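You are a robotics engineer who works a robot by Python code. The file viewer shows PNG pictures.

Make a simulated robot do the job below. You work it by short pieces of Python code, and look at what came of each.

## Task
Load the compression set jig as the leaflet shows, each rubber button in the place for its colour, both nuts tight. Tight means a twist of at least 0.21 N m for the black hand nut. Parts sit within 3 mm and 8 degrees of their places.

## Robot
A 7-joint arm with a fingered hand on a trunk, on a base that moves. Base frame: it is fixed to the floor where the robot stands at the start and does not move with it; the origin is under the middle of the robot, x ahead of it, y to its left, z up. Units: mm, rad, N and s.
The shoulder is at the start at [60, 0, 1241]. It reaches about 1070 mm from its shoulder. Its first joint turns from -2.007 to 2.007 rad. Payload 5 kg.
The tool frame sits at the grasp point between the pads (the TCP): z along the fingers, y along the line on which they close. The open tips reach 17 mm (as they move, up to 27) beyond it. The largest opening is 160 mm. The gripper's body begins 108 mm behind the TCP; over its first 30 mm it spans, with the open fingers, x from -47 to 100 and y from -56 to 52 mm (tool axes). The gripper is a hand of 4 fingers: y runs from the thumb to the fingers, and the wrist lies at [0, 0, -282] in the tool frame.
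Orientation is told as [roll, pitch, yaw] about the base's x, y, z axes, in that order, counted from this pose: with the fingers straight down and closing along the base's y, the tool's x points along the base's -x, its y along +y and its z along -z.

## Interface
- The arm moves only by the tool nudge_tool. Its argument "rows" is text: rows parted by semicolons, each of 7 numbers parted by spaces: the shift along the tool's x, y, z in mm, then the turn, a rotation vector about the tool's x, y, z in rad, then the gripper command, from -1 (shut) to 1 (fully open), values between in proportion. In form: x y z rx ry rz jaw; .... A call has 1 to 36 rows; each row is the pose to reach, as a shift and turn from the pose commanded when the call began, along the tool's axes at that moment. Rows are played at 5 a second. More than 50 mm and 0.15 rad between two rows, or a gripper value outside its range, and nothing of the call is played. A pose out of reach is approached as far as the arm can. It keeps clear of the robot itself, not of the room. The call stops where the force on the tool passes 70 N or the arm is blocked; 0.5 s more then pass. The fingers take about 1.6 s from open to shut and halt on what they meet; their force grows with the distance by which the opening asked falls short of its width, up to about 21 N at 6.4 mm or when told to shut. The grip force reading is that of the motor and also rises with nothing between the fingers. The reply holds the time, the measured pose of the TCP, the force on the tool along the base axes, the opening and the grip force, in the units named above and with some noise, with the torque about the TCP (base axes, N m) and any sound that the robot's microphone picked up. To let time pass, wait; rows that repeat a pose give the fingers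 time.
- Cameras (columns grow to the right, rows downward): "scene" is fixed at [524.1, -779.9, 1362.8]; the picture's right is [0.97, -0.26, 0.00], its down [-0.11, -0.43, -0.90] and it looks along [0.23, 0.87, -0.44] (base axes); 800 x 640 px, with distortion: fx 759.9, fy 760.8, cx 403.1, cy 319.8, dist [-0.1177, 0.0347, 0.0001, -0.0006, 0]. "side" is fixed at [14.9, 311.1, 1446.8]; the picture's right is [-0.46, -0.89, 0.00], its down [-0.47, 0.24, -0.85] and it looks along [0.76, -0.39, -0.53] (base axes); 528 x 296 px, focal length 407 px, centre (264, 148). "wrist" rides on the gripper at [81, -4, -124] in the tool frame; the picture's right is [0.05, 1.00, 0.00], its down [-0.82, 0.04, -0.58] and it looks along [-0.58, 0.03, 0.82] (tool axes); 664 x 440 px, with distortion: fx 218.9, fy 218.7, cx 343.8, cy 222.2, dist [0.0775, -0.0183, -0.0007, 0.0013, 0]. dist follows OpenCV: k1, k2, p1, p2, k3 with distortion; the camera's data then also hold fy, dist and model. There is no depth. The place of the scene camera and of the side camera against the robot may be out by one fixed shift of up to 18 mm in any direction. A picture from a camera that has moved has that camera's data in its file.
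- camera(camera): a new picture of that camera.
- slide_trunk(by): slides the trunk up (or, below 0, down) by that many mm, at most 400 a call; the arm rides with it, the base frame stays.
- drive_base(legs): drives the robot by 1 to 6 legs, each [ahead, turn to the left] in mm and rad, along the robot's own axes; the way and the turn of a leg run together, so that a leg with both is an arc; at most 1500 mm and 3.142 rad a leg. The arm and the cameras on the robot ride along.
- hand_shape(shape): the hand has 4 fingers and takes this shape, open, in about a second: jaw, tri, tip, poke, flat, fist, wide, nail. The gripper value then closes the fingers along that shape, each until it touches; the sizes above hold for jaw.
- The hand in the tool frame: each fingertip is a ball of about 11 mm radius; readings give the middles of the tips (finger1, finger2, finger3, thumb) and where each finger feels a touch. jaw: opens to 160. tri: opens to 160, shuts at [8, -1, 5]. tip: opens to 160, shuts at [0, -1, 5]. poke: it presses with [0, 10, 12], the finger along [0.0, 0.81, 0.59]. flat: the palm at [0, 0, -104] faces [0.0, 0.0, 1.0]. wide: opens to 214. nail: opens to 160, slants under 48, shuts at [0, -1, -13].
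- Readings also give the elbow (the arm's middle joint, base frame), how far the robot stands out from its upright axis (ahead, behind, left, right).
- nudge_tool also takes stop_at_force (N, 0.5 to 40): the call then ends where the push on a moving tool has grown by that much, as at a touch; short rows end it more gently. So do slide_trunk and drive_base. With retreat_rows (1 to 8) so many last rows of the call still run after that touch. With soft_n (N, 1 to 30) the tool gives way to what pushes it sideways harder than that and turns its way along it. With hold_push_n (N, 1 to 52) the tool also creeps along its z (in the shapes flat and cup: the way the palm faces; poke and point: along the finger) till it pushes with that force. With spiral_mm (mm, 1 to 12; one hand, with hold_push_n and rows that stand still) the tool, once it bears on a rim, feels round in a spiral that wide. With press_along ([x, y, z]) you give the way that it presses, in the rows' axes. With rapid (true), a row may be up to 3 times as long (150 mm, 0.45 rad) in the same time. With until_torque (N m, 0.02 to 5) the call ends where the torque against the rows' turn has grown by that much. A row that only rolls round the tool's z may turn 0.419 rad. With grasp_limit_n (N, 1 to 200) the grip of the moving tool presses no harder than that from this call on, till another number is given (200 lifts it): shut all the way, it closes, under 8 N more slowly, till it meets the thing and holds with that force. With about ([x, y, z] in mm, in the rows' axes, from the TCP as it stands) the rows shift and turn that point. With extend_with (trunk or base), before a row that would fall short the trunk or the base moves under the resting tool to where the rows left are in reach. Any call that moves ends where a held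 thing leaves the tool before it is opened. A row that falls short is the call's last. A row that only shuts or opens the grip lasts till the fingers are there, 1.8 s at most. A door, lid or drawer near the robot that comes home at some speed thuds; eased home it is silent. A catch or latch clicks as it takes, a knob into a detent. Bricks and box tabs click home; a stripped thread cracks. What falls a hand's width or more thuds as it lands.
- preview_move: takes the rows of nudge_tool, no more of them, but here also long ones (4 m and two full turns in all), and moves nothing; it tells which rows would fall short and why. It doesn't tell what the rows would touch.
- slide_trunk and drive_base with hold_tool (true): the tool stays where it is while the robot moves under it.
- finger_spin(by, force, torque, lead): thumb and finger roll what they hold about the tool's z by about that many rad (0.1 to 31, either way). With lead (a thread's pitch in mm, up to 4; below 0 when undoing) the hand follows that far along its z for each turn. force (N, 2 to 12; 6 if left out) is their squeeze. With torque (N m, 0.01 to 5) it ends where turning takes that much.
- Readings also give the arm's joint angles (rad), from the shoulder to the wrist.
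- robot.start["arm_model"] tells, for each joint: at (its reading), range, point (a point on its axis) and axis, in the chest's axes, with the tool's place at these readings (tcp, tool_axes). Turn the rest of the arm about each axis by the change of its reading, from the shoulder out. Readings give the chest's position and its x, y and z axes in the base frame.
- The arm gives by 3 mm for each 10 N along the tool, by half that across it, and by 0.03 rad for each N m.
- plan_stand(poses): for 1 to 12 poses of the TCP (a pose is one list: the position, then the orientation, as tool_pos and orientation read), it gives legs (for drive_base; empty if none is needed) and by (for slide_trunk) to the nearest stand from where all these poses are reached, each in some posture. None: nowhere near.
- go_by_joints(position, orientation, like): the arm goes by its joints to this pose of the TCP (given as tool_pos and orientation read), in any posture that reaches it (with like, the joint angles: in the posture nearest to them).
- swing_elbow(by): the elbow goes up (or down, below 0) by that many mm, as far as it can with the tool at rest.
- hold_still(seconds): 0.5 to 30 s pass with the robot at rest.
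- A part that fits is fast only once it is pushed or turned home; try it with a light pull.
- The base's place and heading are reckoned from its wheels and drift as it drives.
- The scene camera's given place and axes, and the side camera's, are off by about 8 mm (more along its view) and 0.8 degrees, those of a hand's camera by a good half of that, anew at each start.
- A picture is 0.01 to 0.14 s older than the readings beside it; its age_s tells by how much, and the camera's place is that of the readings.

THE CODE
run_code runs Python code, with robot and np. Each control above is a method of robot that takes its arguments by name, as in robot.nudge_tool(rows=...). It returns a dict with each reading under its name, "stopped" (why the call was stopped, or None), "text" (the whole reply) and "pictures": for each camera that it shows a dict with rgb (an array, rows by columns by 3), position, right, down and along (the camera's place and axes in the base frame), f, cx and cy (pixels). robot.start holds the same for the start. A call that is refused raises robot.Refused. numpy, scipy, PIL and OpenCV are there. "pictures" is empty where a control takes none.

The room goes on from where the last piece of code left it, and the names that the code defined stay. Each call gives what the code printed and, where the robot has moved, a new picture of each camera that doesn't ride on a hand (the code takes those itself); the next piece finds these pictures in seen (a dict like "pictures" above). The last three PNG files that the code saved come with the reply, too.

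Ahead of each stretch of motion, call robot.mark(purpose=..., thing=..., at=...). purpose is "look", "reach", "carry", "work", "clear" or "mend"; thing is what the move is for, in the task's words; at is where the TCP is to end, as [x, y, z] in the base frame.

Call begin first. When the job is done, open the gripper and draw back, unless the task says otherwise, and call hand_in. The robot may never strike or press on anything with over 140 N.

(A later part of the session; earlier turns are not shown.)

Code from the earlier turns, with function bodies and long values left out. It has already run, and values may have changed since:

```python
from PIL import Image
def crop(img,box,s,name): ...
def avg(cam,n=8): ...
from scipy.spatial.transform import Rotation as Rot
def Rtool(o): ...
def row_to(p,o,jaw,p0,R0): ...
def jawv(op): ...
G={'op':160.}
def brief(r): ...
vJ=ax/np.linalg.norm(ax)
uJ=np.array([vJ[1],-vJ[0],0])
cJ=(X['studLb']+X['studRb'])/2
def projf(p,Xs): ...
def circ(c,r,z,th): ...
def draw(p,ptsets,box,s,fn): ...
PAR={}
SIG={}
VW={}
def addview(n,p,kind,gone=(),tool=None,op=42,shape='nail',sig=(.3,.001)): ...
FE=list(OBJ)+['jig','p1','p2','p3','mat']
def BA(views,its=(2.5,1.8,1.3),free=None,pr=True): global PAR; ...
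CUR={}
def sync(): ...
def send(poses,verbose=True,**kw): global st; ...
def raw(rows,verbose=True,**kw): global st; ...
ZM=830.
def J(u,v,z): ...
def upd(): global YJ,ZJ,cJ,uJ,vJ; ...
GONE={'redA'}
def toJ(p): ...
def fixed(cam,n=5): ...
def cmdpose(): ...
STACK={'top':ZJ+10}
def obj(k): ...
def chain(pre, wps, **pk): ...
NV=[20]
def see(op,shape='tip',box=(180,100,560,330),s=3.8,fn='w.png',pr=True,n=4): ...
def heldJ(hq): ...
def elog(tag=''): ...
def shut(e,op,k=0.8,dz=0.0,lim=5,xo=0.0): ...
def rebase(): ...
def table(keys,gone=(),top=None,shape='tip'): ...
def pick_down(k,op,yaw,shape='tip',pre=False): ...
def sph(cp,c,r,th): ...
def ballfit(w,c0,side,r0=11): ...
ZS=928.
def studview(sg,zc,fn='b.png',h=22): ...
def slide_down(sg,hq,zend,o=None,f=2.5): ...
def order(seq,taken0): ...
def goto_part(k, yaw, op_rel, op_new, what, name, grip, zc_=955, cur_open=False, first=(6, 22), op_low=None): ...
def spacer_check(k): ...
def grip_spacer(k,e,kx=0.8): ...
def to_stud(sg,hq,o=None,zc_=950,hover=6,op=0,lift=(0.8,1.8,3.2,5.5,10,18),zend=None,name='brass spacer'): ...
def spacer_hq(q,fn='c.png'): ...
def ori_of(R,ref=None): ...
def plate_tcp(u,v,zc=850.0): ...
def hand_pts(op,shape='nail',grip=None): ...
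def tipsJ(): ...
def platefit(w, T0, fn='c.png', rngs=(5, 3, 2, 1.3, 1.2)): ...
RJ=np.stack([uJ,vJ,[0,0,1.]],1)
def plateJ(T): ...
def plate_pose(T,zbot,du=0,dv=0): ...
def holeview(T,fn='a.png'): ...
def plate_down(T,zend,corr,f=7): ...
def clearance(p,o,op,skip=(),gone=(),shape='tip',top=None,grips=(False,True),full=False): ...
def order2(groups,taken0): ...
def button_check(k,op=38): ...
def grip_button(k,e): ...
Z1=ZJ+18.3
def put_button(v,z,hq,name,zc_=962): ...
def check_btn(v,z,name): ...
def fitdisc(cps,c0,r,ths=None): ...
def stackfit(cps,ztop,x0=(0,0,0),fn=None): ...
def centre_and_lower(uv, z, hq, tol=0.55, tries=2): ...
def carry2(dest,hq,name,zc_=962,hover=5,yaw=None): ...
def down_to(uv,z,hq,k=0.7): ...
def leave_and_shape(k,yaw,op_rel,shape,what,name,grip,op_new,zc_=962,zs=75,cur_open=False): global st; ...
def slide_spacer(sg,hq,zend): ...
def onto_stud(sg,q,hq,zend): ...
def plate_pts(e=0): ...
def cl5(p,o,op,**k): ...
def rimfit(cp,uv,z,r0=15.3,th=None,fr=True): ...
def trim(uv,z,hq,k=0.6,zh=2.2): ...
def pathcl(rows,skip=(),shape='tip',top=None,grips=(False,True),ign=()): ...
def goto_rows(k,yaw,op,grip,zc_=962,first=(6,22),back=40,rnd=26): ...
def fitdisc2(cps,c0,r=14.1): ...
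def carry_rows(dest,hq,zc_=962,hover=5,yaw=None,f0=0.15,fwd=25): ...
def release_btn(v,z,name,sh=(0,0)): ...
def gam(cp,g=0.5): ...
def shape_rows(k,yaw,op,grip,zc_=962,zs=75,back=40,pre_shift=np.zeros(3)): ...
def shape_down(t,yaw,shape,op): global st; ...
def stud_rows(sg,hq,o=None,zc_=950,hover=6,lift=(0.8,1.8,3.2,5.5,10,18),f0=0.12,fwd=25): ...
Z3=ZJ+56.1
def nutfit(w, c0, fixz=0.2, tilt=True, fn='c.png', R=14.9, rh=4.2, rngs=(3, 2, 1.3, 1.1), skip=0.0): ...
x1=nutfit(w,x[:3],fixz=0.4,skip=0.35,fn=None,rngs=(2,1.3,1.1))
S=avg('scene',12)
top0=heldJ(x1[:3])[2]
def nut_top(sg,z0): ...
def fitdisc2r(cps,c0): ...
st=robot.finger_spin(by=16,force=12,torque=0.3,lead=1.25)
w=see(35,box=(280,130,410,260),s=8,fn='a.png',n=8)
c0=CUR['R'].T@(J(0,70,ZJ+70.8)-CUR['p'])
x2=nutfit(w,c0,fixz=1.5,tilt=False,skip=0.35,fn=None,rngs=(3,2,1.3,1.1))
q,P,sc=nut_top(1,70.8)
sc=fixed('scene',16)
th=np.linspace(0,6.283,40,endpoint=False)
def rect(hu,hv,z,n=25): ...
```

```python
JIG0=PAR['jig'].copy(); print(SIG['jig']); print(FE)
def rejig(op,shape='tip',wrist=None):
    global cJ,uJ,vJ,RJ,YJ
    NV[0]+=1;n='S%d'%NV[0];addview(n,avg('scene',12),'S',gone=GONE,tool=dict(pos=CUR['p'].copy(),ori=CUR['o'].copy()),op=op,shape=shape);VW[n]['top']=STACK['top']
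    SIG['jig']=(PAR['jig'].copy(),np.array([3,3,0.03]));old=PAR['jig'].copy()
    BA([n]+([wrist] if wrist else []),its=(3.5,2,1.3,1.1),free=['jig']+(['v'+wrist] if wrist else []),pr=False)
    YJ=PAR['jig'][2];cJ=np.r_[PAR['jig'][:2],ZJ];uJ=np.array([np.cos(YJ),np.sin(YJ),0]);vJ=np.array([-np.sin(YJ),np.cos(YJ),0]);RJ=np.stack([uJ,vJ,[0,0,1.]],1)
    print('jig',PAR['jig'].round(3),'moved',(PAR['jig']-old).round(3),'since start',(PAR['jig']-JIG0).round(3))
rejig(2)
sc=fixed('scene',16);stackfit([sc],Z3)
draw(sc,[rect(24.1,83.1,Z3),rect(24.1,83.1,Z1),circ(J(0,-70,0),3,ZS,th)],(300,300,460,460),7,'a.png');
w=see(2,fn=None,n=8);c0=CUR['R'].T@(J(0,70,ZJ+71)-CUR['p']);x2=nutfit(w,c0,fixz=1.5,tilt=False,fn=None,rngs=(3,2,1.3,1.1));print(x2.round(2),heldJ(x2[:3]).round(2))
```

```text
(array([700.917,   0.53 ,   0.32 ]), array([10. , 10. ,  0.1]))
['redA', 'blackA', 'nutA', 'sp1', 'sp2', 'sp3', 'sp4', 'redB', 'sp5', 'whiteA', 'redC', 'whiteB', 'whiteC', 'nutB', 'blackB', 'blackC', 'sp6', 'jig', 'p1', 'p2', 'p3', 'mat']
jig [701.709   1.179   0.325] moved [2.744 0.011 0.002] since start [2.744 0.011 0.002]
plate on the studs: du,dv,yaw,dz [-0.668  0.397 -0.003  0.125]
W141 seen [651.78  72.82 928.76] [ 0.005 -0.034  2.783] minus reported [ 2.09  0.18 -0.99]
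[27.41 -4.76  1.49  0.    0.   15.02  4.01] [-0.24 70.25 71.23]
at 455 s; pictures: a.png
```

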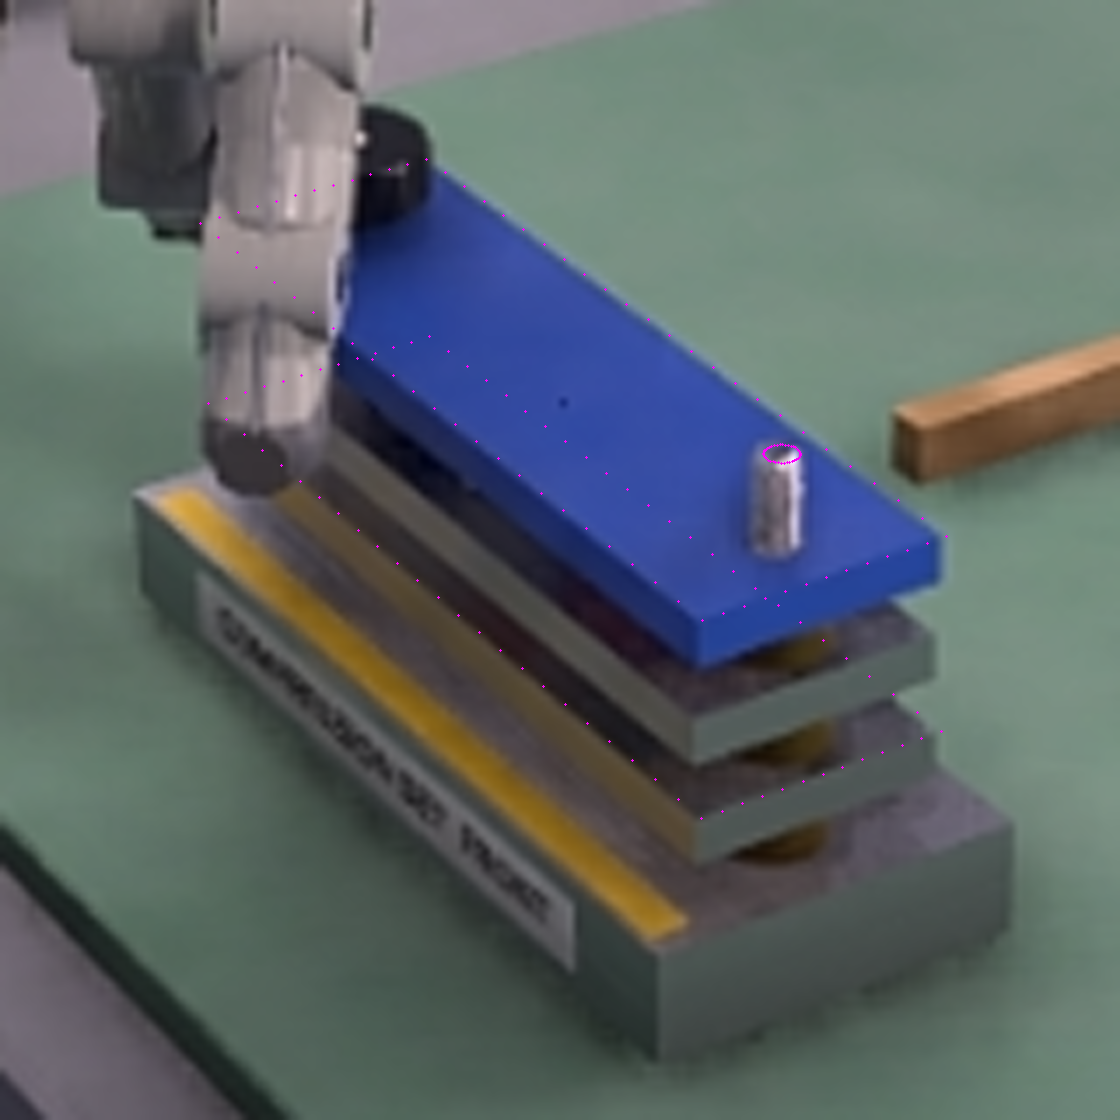

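```python
import cv2
A=S['rgb'].astype(np.float32).mean(2);Bp=avg('scene',16);B=Bp['rgb'].astype(np.float32).mean(2)
def shift(box):
    x0,y0,x1,y1=box;a=A[y0:y1,x0:x1];b=B[y0:y1,x0:x1];M=np.eye(2,3,dtype=np.float32)
    try: cc,M=cv2.findTransformECC(a,b,M,cv2.MOTION_TRANSLATION,(3,100,1e-6),None,3)
    except Exception as ex: return None
    return M[:,2].round(2),round(cc,3)
for n,b in dict(nutB=(570,420,620,465),rail1=(420,345,460,375),rail2=(465,380,505,410),railfar=(570,340,605,365),matNear=(420,545,470,585),matRight=(690,405,730,440),matLeft=(225,338,250,362),jigR=(380,410,450,455),leaf=(600,200,720,300),wtray=(690,345,790,440),btray=(560,520,780,630),tub=(135,230,260,320),room=(20,30,140,180)).items(): print(n,shift(b))
D=np.abs(B-A);Image.fromarray(np.clip(D*6,0,255).astype(np.uint8)).resize((1400,1120)).save('a.png')
```

```text
nutB (array([ 0.41, -0.04], dtype=float32), 0.977)
rail1 (array([ 0.51, -0.11], dtype=float32), 0.985)
rail2 (array([ 0.53, -0.12], dtype=float32), 0.989)
railfar (array([0.17, 0.03], dtype=float32), 0.983)
matNear (array([ 0.67, -0.24], dtype=float32), 0.978)
matRight (array([ 0.21, -0.03], dtype=float32), 0.982)
matLeft (array([ 0.41, -0.09], dtype=float32), 0.942)
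jigR (array([ 1.58, -0.29], dtype=float32), 0.937)
leaf (array([0., 0.], dtype=float32), 1.0)
wtray (array([0.02, 0.01], dtype=float32), 1.0)
btray (array([0.  , 0.01], dtype=float32), 1.0)
tub (array([-0.08, -0.09], dtype=float32), 0.991)
room (array([0.18, 0.08], dtype=float32), 0.771)
at 455 s; pictures: a.png
```

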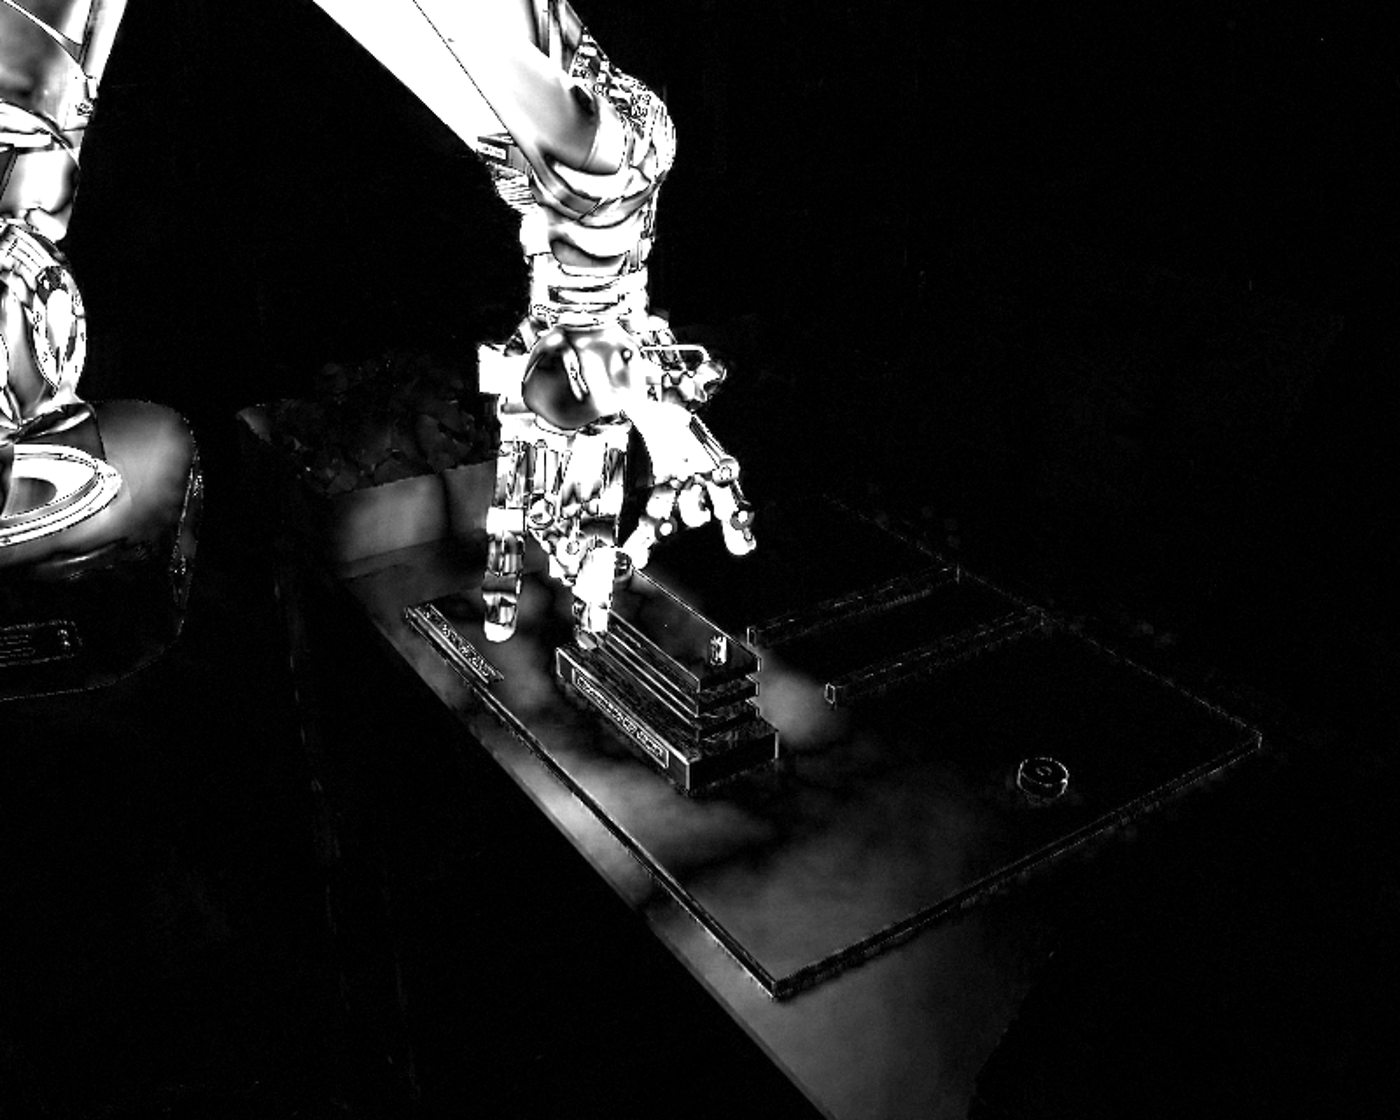

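```python
CUR['yt']=-3.5;sync();rebase();p=CUR['p'].copy();o=CUR['o'].copy();print(p.round(1),o.round(3));xt=CUR['R'][:,0]
y0=0.0;o2=np.array([0,0,y0]);t=J(0,70,Z3+20.8)-Rtool(o2)@np.array([9.4,0,0])
robot.mark(purpose='mend',thing='black hand nut',at=t.round(1).tolist())
pre=[(p-1.5*xt+[0,0,2],o,2),(p-3*xt+[0,0,9],o,2),(p-3*xt+[0,0,21],o,2)]
rows=chain(pre,[(np.r_[(p-3*xt)[:2],966],[0,0,o[2]+0.25],2),(np.r_[t[:2],966],o2,2)],rnd=10,astep=0.14)
print(len(rows));r=robot.preview_move(rows=';'.join(row_to(p_,o_,jawv(op),CUR['p'],CUR['R']) for p_,o_,op in rows));print(r['text'][:600])
```

```text
[652.7  72.1 929.3] [ 0.002 -0.035 -3.5  ]
30
every row is in reach
fingertips at the last pose, as now bent (base frame): [[659.0, 172.0, 967.0], [689.0, 76.0, 962.0], [719.0, 173.0, 967.0], [689.0, 58.0, 963.0]]
at 455 s; pictures: scene, side
```

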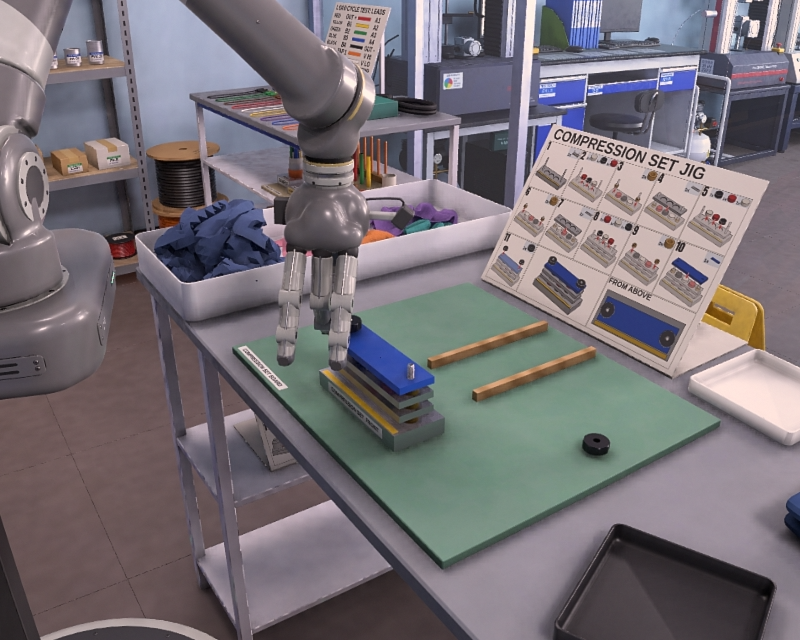

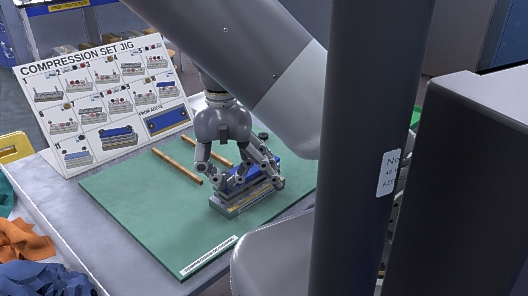

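```python
def rowtext(poses):
    out=[];prev=np.zeros(3)
    for p_,o_,op in poses:
        d_=CUR['R'].T@(np.array(p_)-CUR['p']);rv=Rot.from_matrix(CUR['R'].T@Rtool(o_)).as_rotvec();a=np.linalg.norm(rv)
        if a>1e-6:
            rv=min((rv*(a+k*2*np.pi)/a for k in(-1,0,1)),key=lambda r_:np.linalg.norm(r_-prev))
        prev=rv;out.append('%.2f %.2f %.2f %.4f %.4f %.4f %.4f'%(*d_,*rv,jawv(op)))
    return ';'.join(out)
txt=rowtext(rows);print(txt.split(';')[-4:])
st=robot.nudge_tool(rows=txt);G['op']=2;CUR['yt']=y0;sync();brief(st);print(st['joint angles'],st['elbow'])
st=robot.hand_shape(shape='tri');G['op']=160;sync();print(st['text'])
w=robot.camera(camera='wrist')['pictures']['wrist'];crop(w['rgb'],(0,0,664,440),2,'a.png')
```

```text
['30.37 -7.47 -37.80 -0.0561 0.0023 -3.1873 -0.9750', '31.97 -7.82 -37.86 -0.0587 -0.0015 -3.3230 -0.9750', '33.57 -8.17 -37.92 -0.0614 -0.0058 -3.4586 -0.9750', '34.05 -8.27 -37.93 -0.0622 -0.0072 -3.4993 -0.9750']
t 461.7 pos [688.8, 67.7, 966.1] ori [0.0, 0.001, 0.002] F [-0.3, 0.6, 0.2] T [-0.04, -0.02, 0.01] open 0.1 ff 21.2 stop None
   tips [[29.8, 93.8, 4.9], [0.0, 8.1, 4.6], [-29.7, 99.9, 2.8], [-0.2, -9.1, 3.9]]
   > joints allow a turn about the tool's z of: [6.283, -1.222]
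[-0.754, 0.251, -0.641, 2.232, 0.009, 0.836, -1.833] [402.9, 69.6, 1517.5]
time_s: 462.6
tool_pos: [689.1, 67.2, 966.0]
orientation: [0.0, 0.001, 0.0]
ft_force: [0.3, -0.3, 0.7]
torque: [-0.02, 0.02, -0.03]
opening: 158.7
finger_force: 0.1
shape: tri
fingertips: [[29.9, 90.6, 6.0], [0.3, 84.9, 8.5], [-29.9, 123.9, -15.2], [0.0, -81.8, 8.9]]
joint angles: [-0.752, 0.251, -0.641, 2.231, 0.009, 0.836, -1.833]
elbow: [400.7, 70.8, 1517.4]
trunk travel left (down, up): [-761.0, 229.0]
robot x, y, heading: [231.6, -0.0, 0.0]
stands out: [513.0, 302.0, 345.0, 345.0]
chest position: [233.8, 0.2, 1151.2]
chest axes: [[1.0, 0.0027, 0.0], [-0.0027, 1.0, -0.0001], [0.0, 0.0001, 1.0]]
at 463 s; pictures: scene, side, a.png
```

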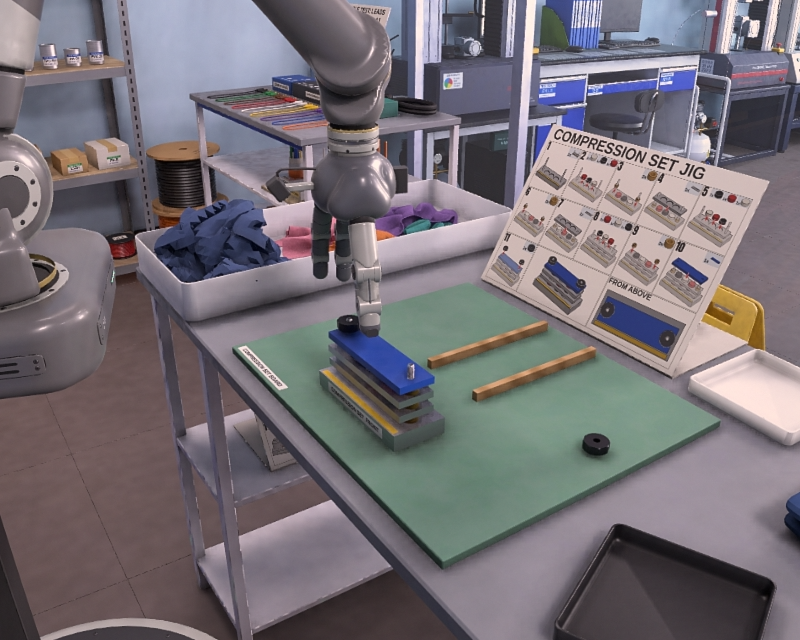

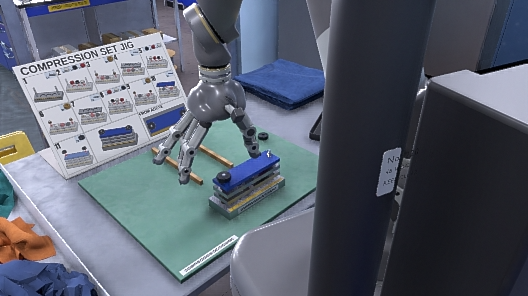

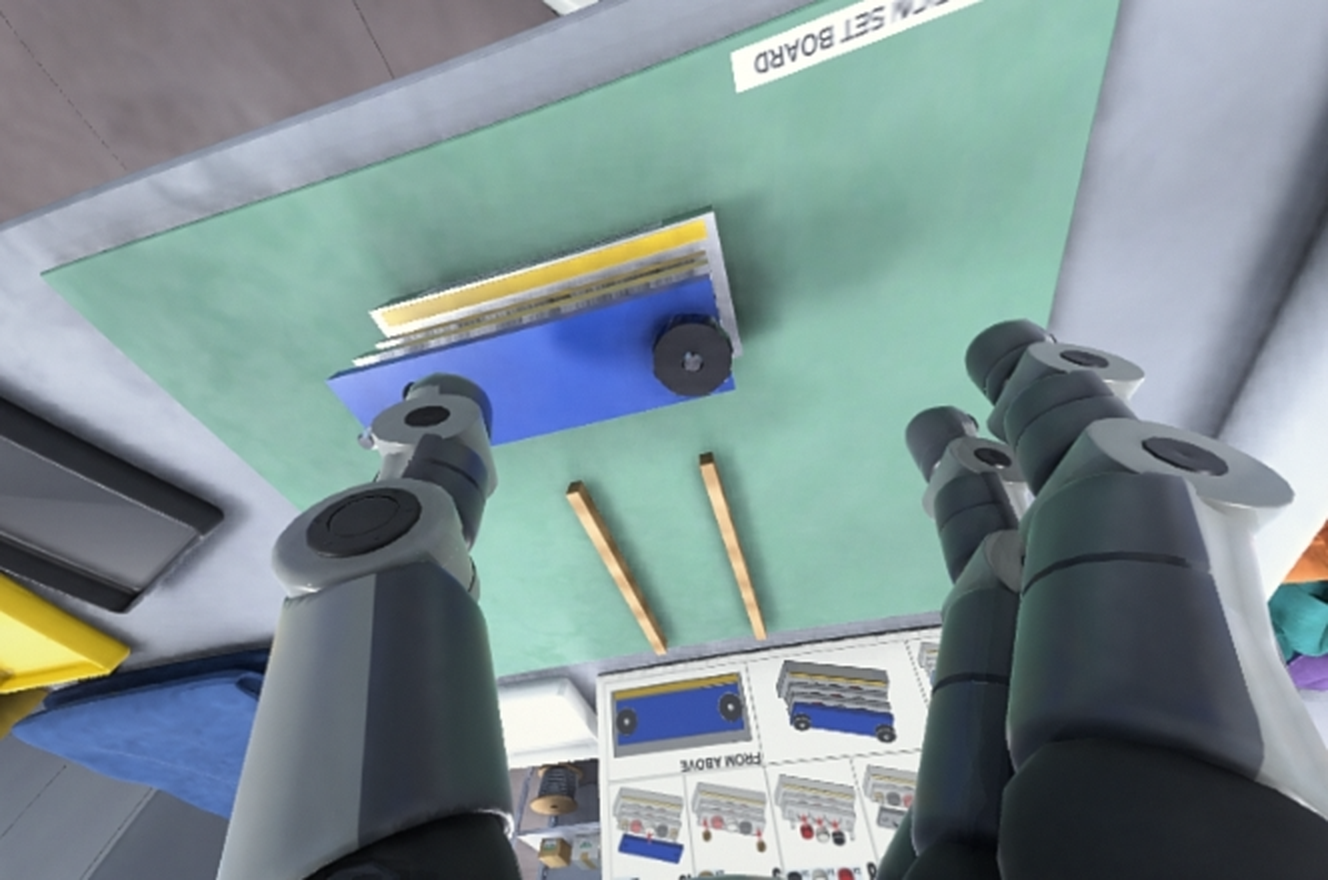

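```python
w=see(160,shape='jaw',fn=None,n=10);wn=CUR['name']
for kind,cam in(('S','scene'),('D','side')):
    addview('R'+kind,avg(cam,16),kind,gone=GONE,tool=dict(pos=CUR['p'].copy(),ori=CUR['o'].copy()),op=160,shape='jaw');VW['R'+kind]['top']=Z3
m0=PAR['mat'].copy();SIG['mat']=(m0.copy(),np.array([2,2,0.01,0.001,0.001]));SIG['jig']=(PAR['jig'].copy(),np.array([3,3,0.03]));old=PAR['jig'].copy();nb=PAR['nutB'].copy()
BA(['RS','RD',wn],its=(2.5,1.6,1.2),free=['jig','mat','nutB','v'+wn])
def setjig():
    global cJ,uJ,vJ,RJ,YJ
    YJ=PAR['jig'][2];cJ=np.r_[PAR['jig'][:2],ZJ];uJ=np.array([np.cos(YJ),np.sin(YJ),0]);vJ=np.array([-np.sin(YJ),np.cos(YJ),0]);RJ=np.stack([uJ,vJ,[0,0,1.]],1)
setjig();print('jig since start',(PAR['jig']-JIG0).round(3),'mat',(PAR['mat']-m0).round(3),'nutB',(PAR['nutB']-nb).round(2))
w=see(160,shape='jaw',fn=None,n=10);stackfit([CUR['cam'],fixed('scene',10),fixed('side',10)],Z3)
c0=CUR['R'].T@(J(0,70,ZJ+71)-CUR['p']);x2=nutfit(w,c0,fixz=1.5,tilt=False,fn=None,rngs=(3,2,1.3,1.1));print(x2.round(2),heldJ(x2[:3]).round(2))
sc=fixed('scene',24);sd=fixed('side',24);q,P=fitdisc2([gam(sc),gam(sd),gam(CUR['cam'])],J(0,70,ZJ+71),15.05);print('nut top',toJ(q[:3]).round(2),q[3:].round(3))
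nb3=obj('nutB')+[0,0,14.7];q2,P2=fitdisc2([gam(sc),gam(sd)],nb3,15.05);print('nutB top above mat',(q2[2]-ZM).round(2))
ims=[]
for cp,r_,s_ in((gam(sc),20,15),(gam(sd),10,30)):
    u=projf(cp,J(0,70,Z3+9))[0].astype(int);ims.append(draw(cp,[P],(u[0]-r_,u[1]-r_,u[0]+r_,u[1]+r_),s_,None))
Image.fromarray(np.hstack(ims)).save('a.png')
```

```text
W142 seen [690.34  68.74 965.99] [-0.002 -0.002 -0.002] minus reported [-0.01  0.36 -0.56]
RS 87 mad 0.07
RD 60 mad 0.12
W142 46 mad 0.06
jig [701.119   0.983   0.323] +- [0.16  0.267 0.002]
mat [822.011  41.505   0.324 219.061 260.094] +- [0.183 0.22  0.001 0.001 0.001]
nutB [ 924.668 -150.359] +- [0.202 0.216]
vW142 [ 0.284 -0.471  0.076  0.001 -0.     0.   ] +- [0.455 0.485 0.373 0.001 0.001 0.001]
jig since start [ 2.155 -0.185 -0.001] mat [-0.345 -0.677  0.003  0.     0.   ] nutB [ 0.54 -0.11]
W143 seen [689.84  68.6  966.29] [-0.002 -0.001 -0.001] minus reported [-0.5  -0.14  0.3 ]
plate on the studs: du,dv,yaw,dz [ 0.791  0.805 -0.001 -0.399]
[10.39 -0.66 39.91 -0.   -0.   15.1   3.46] [ 0.7  70.3  71.29]
nut top [ 0.45 70.31 71.7 ] [-0.002  0.016  0.052  0.013  0.068]
nutB top above mat 14.27
at 463 s; pictures: a.png
```

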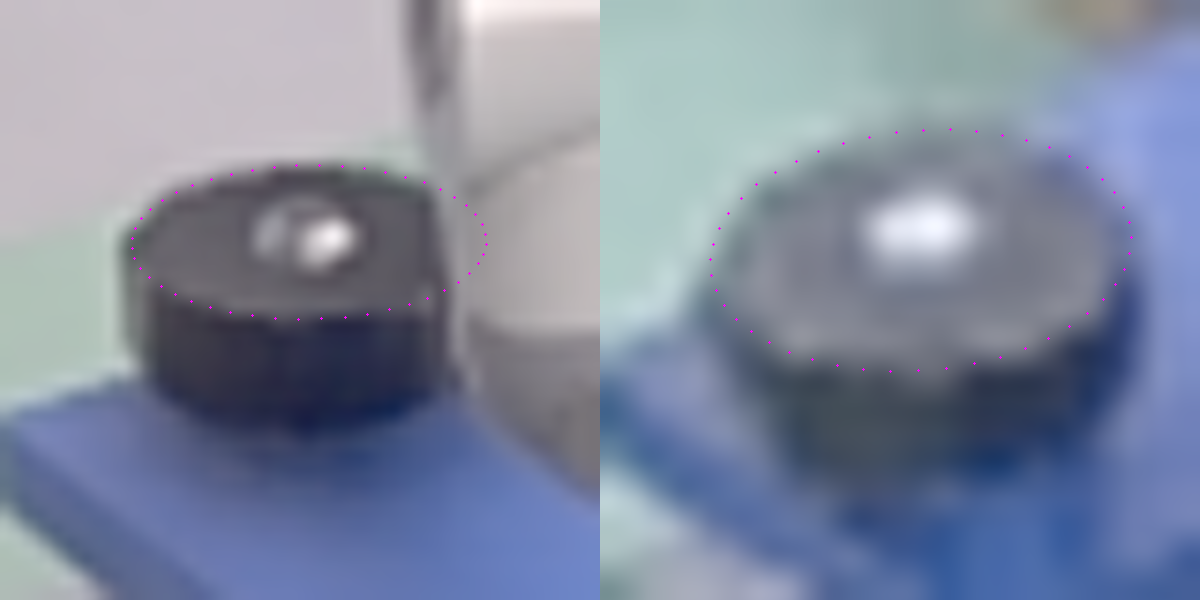

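```python
GT=np.array([11.4,-0.4,0]);o2=np.array([0,0,y0])
t=J(0.5,70.3,Z3+21.0)-Rtool(o2)@GT
robot.mark(purpose='reach',thing='black hand nut',at=t.round(1).tolist())
BIAS=np.array([0.0,0.3,-0.8]);rebase();print((CUR['p']-t).round(1));h=CUR['p'][2]-t[2]
send([(t+[0,0,z],o2,40) for z in list(np.linspace(h-1,h-8,6))+[h-13,14,8.5,4.5,2,0.6,0]])
w=see(40,shape='jaw',box=(270,120,430,260),s=7,fn='a.png',n=8)
c0=CUR['R'].T@(J(0.5,70.3,ZJ+71.5)-CUR['p']);x2=nutfit(w,c0,fixz=0.3,tilt=False,fn=None,rngs=(2,1.3,1.1));print(x2.round(2),heldJ(x2[:3]).round(2),'TCP over plate',round(CUR['p'][2]-Z3,2));elog()
```

```text
[-1.1 -0.5 33.7]
t 465.7 pos [691.2, 68.1, 933.7] ori [-0.001, 0.001, -0.004] F [0.1, 0.5, -0.3] T [-0.02, -0.02, -0.01] open 40.1 ff 0.1 stop None
   tips [[29.8, 30.8, 7.2], [0.7, 29.8, 5.8], [-30.0, 124.3, -15.6], [-0.3, -32.3, 3.8]]
   > joints allow a turn about the tool's z of: [6.283, -1.396]
   cam pose [690.4  69.3 931.2] [-0.001  0.    -0.004] err [-0.3  1.1 -0.9]
W144 seen [690.83  69.1  932.01] [-0.002 -0.001 -0.002] minus reported [ 0.4  -0.24  0.77]
[11.45 -1.29  5.42 -0.   -0.   15.05  3.66] [ 0.58 70.28 71.51] TCP over plate 20.83
 cmd [690.6  68.5 933.1] seen-cmd [ 0.2   0.6  -1.04] [-0.003 -0.    -0.002] tool_pos-cmd [ 0.6 -0.4  0.6]
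at 466 s; pictures: scene, side, a.png
```

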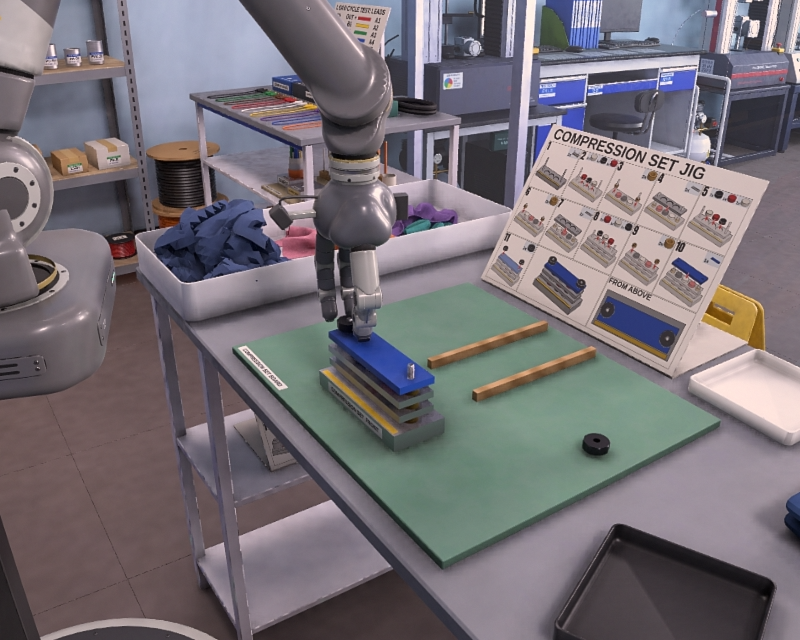

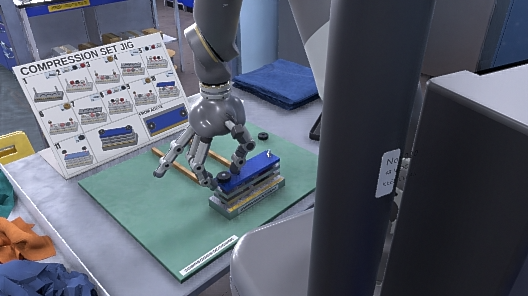

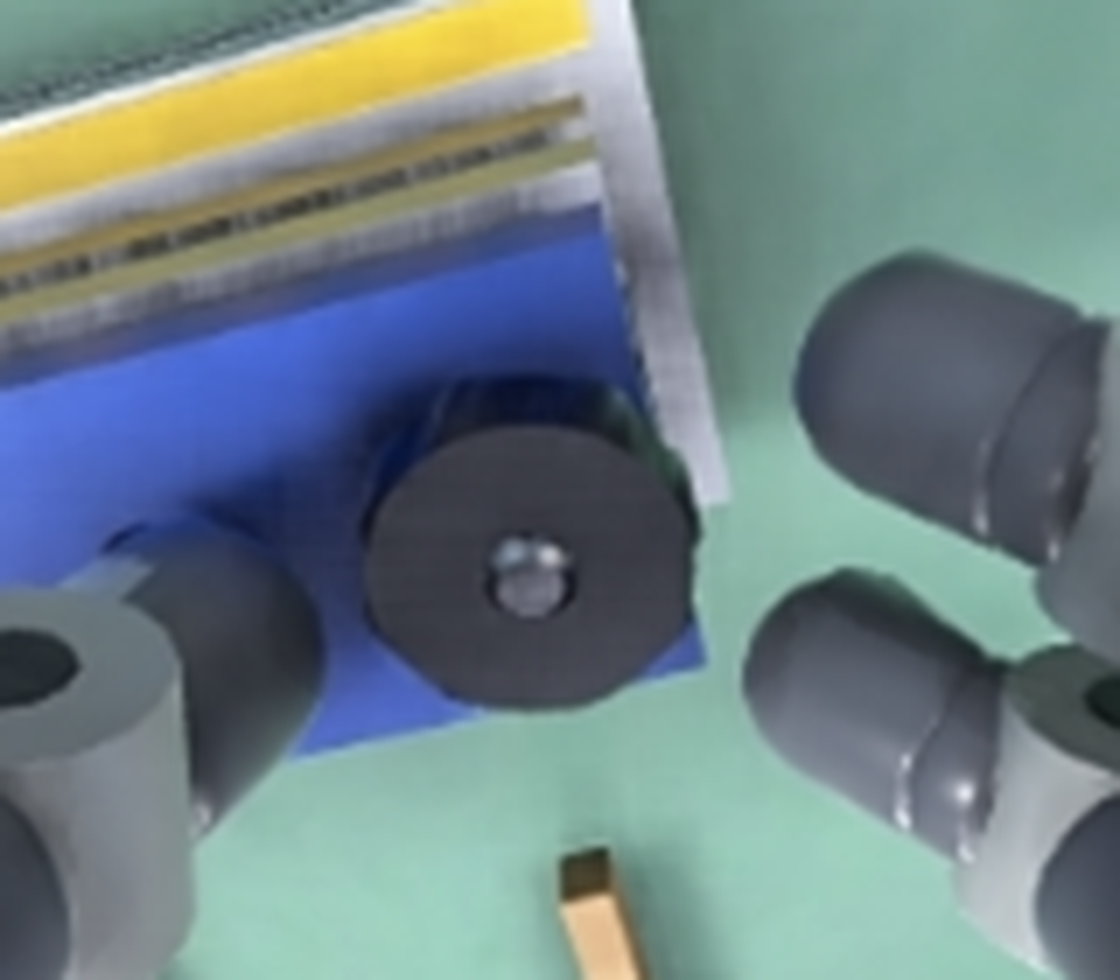

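```python
robot.mark(purpose='work',thing='black hand nut',at=CUR['p'].round(1).tolist())
raw('0 0 0 0 0 0 -1',grasp_limit_n=10)
def nutlook(sg,z0,fn='a.png',op=22):
    w=see(op,shape='jaw',box=(270,120,430,260),s=7,fn=fn,n=8,pr=False)
    c0=CUR['R'].T@(J(NC[sg][0],NC[sg][1],ZJ+z0)-CUR['p']);x2=nutfit(w,c0,fixz=0.3,tilt=False,fn=None,rngs=(2,1.3,1.1),skip=0.3)
    print('yaw %.2f'%CUR['o'][2],'nut in tool',x2[:3].round(2),'in jig',heldJ(x2[:3]).round(2),'TCP over plate',round(CUR['p'][2]-Z3,2));return x2
NC={1:(0.55,70.3),-1:(0.3,-69.8)}
x2=nutlook(1,71.5);print(st['text'])
```

```text
t 467.0 pos [691.1, 68.4, 933.8] ori [-0.001, 0.001, -0.004] F [0.6, 1.8, 0.0] T [0.02, -0.02, -0.01] open 20.3 ff 3.8 stop None
   tips [[29.9, 11.6, 7.1], [0.0, 22.5, 5.3], [-30.0, 124.3, -15.6], [-0.4, -27.6, 4.8]]
   > mean force: [-0.2, -0.3, 0.02]
   > touch: [[23.0, 6.4, 6.2], -, -, [3.7, -16.1, 4.3]]
   > joints allow a turn about the tool's z of: [6.283, -1.396]
   cam pose [690.4  69.7 931.4] [-0.001 -0.    -0.004]
yaw -0.00 nut in tool [10.64 -1.33  6.36] in jig [ 0.93 70.96 71.52] TCP over plate 21.78
time_s: 467.0
tool_pos: [691.1, 68.4, 933.8]
orientation: [-0.001, 0.001, -0.004]
ft_force: [0.6, 1.8, 0.0]
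mean force: [-0.2, -0.3, 0.02]
torque: [0.02, -0.02, -0.01]
opening: 20.3
finger_force: 3.8
shape: tri
fingertips: [[29.9, 11.6, 7.1], [0.0, 22.5, 5.3], [-30.0, 124.3, -15.6], [-0.4, -27.6, 4.8]]
touch: [[23.0, 6.4, 6.2], -, -, [3.7, -16.1, 4.3]]
joint angles: [-0.73, 0.333, -0.621, 2.248, 0.129, 0.749, -1.888]
elbow: [425.5, 90.7, 1505.7]
joints allow a turn about the tool's z of: [6.283, -1.396]
trunk travel left (down, up): [-761.0, 229.0]
robot x, y, heading: [231.6, -0.0, 0.0]
stands out: [515.0, 302.0, 345.0, 345.0]
chest position: [232.2, 1.2, 1152.2]
chest axes: [[1.0, 0.0027, 0.0], [-0.0027, 1.0, -0.0001], [0.0, 0.0001, 1.0]]
at 467 s; pictures: scene, side, a.png
```

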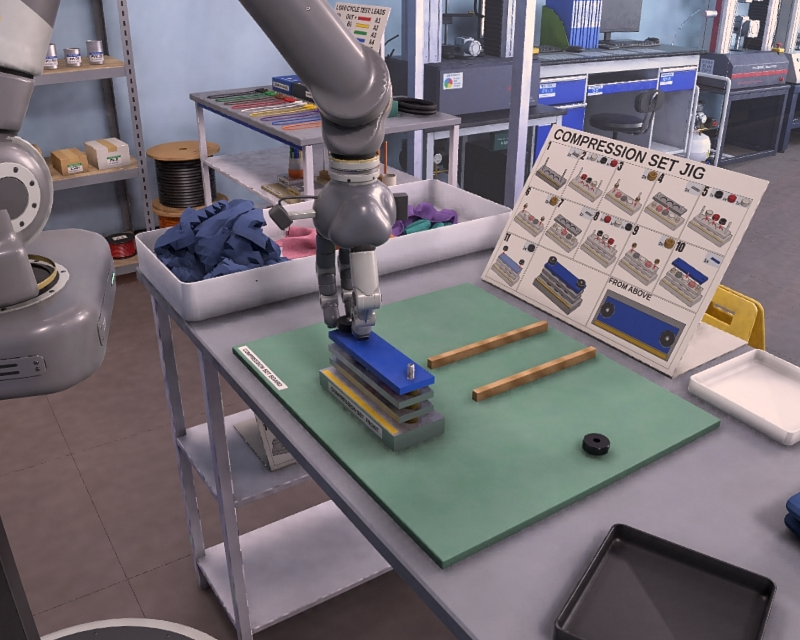

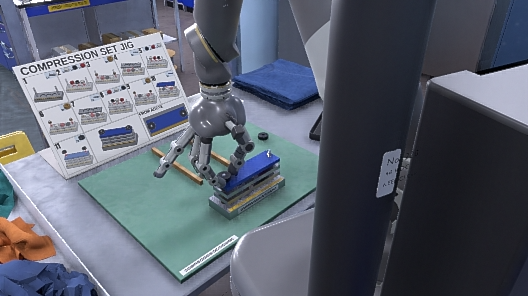

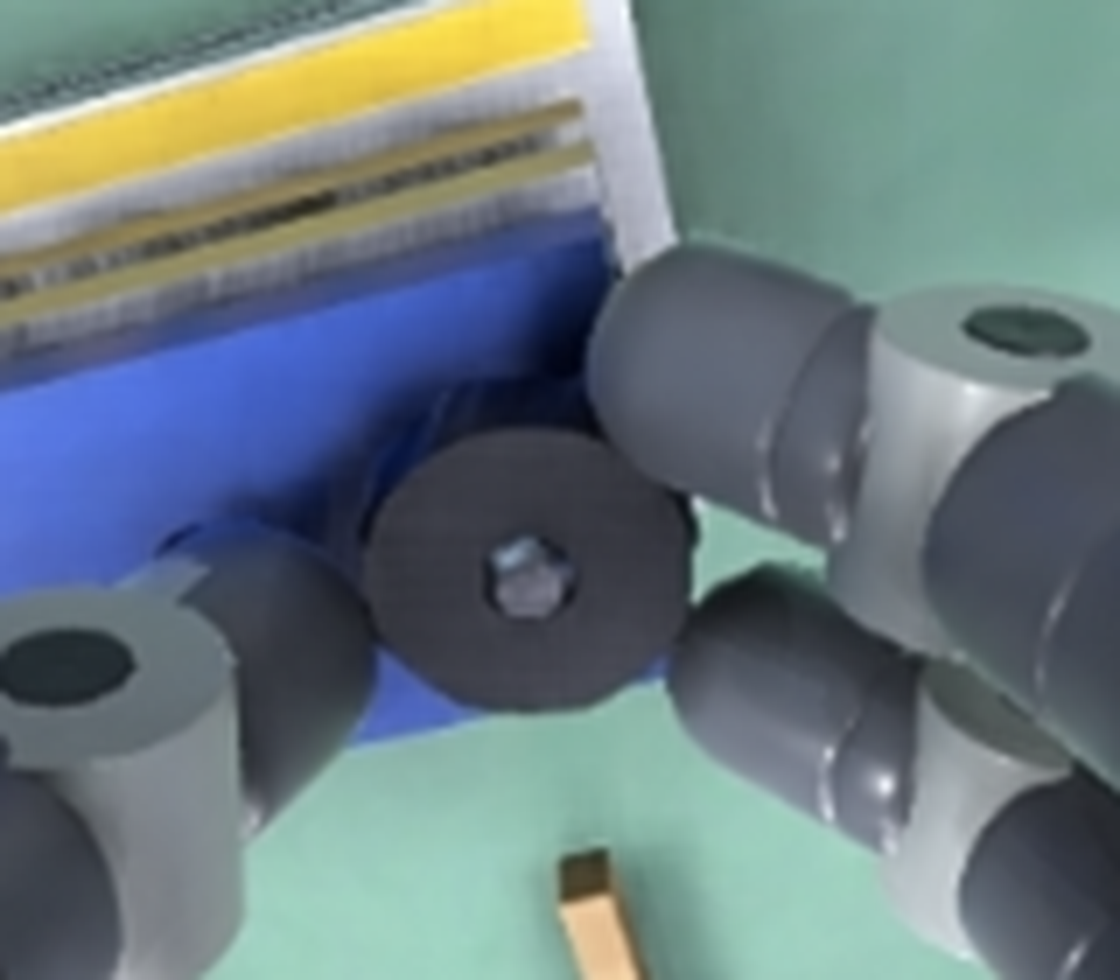

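```python
AB=[10.0,-1.4,0]
def turn(angles,tq,lim=None,jaw=-1,dz=0,ab=None):
    global st
    ab=AB if ab is None else ab;y=CUR['o'][2];kw={}
    if lim: kw['grasp_limit_n']=lim
    if tq: kw['until_torque']=tq
    st=robot.nudge_tool(rows=';'.join('0 0 %.2f 0 0 %.4f %.4f'%(dz*a/angles[-1],a,jaw) for a in angles),about=list(ab),**kw)
    yn=st['orientation'][2];want=y-(angles[-1] if not st['stopped'] else angles[-1]/2);yn+=2*np.pi*np.round((want-yn)/(2*np.pi));CUR['yt']=yn;G['op']=80*(jaw+1);sync()
    F=np.array(st.get('mean force',st['ft_force']));r_=CUR['R']@np.array(ab);Tz=st['torque'][2]-np.cross(r_/1000,st['ft_force'])[2]
    print('t',st['time_s'],'turned %.3f'%(y-CUR['o'][2]),'F',st['ft_force'],'T',st['torque'],'about the nut %.3f'%Tz,'grip',st['opening'],st['finger_force'],'elbow',st['elbow'],'\n  touch',st['touch'],'\n  stop:',st['stopped'],st.get('sound'));return Tz
turn([0,0.02,0.07]+list(np.arange(0.18,1.2,0.14))+[1.26,1.3],0.15)
x2=nutlook(1,71.3)
```

```text
t 469.9 turned 1.298 F [-2.4, 0.4, -1.0] T [-0.02, 0.03, 0.03] about the nut 0.009 grip 18.7 9.5 elbow [416.3, 135.2, 1494.5] 
  touch [[23.4, 5.0, 5.1], [3.2, 11.5, 6.3], None, [1.3, -14.8, 4.3]] 
  stop: None None
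yaw -1.30 nut in tool [10.11 -1.33  5.79] in jig [ 0.47 69.37 71.32] TCP over plate 21.01
at 470 s; pictures: scene, side, a.png
```

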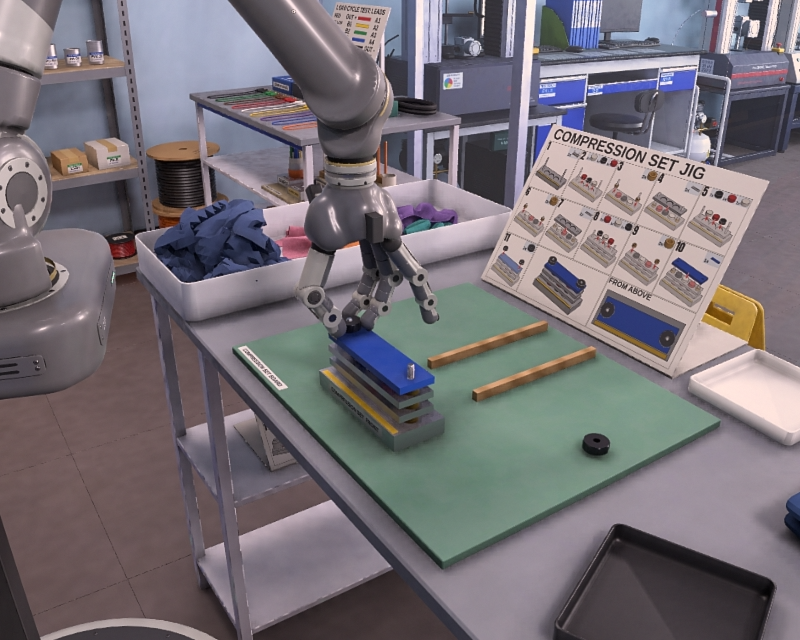

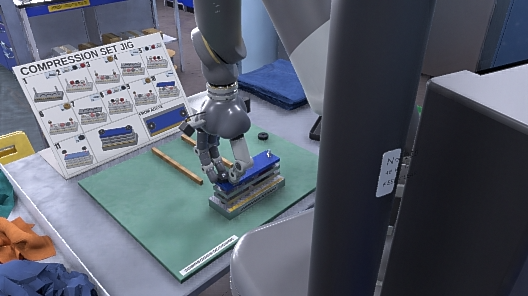

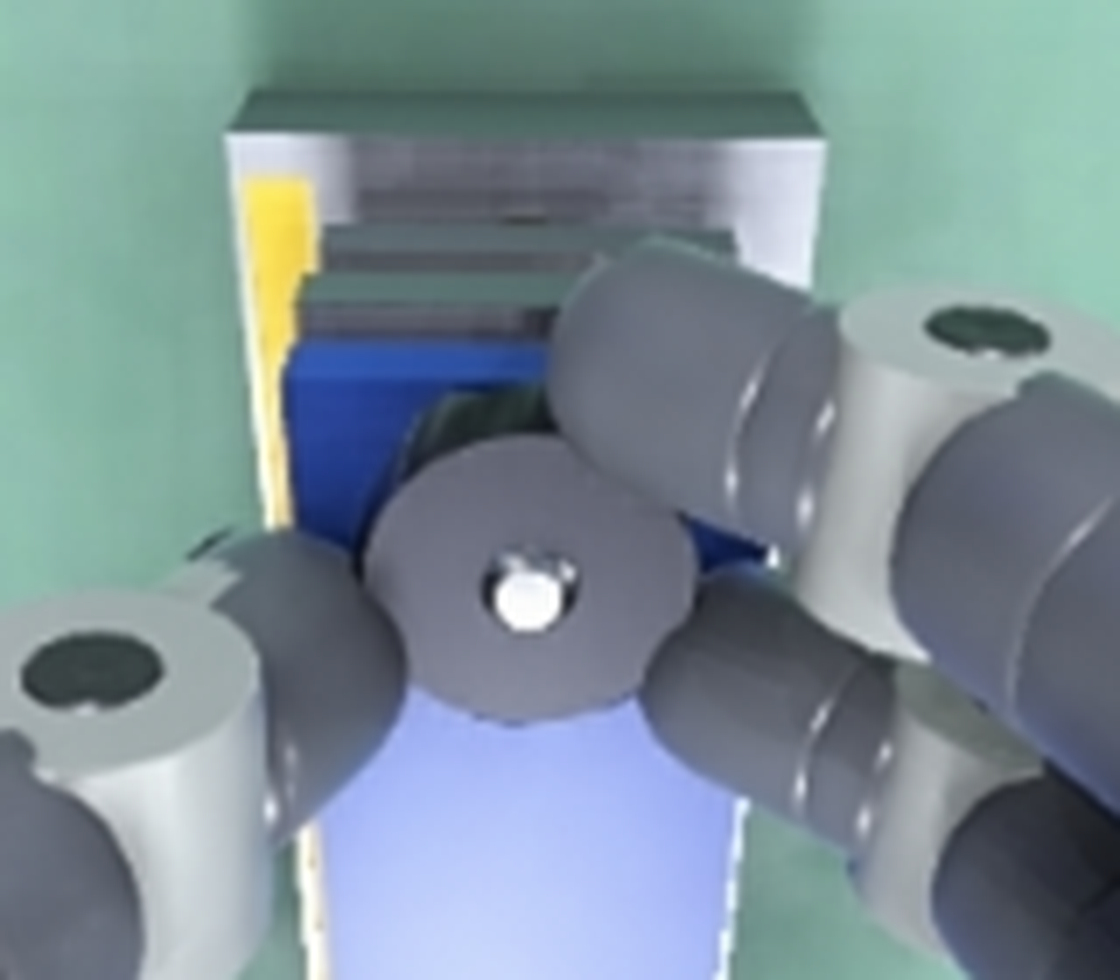

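```python
AB=[9.5,-1.4,0]
turn([0.05]+list(np.arange(0.17,1.75,0.14))+[1.8],0.15)
x2=nutlook(1,71.0)
```

```text
t 473.0 turned 1.804 F [-2.9, 1.5, 1.1] T [-0.04, 0.02, 0.03] about the nut 0.011 grip 18.0 9.9 elbow [396.9, 258.2, 1425.9] 
  touch [[23.2, 5.2, 6.1], [4.2, 12.5, 6.2], None, [4.0, -15.8, 3.9]] 
  stop: None None
yaw -3.10 nut in tool [ 9.77 -1.3   6.02] in jig [-0.52 70.34 71.02] TCP over plate 21.0
at 473 s; pictures: scene, side, a.png
```

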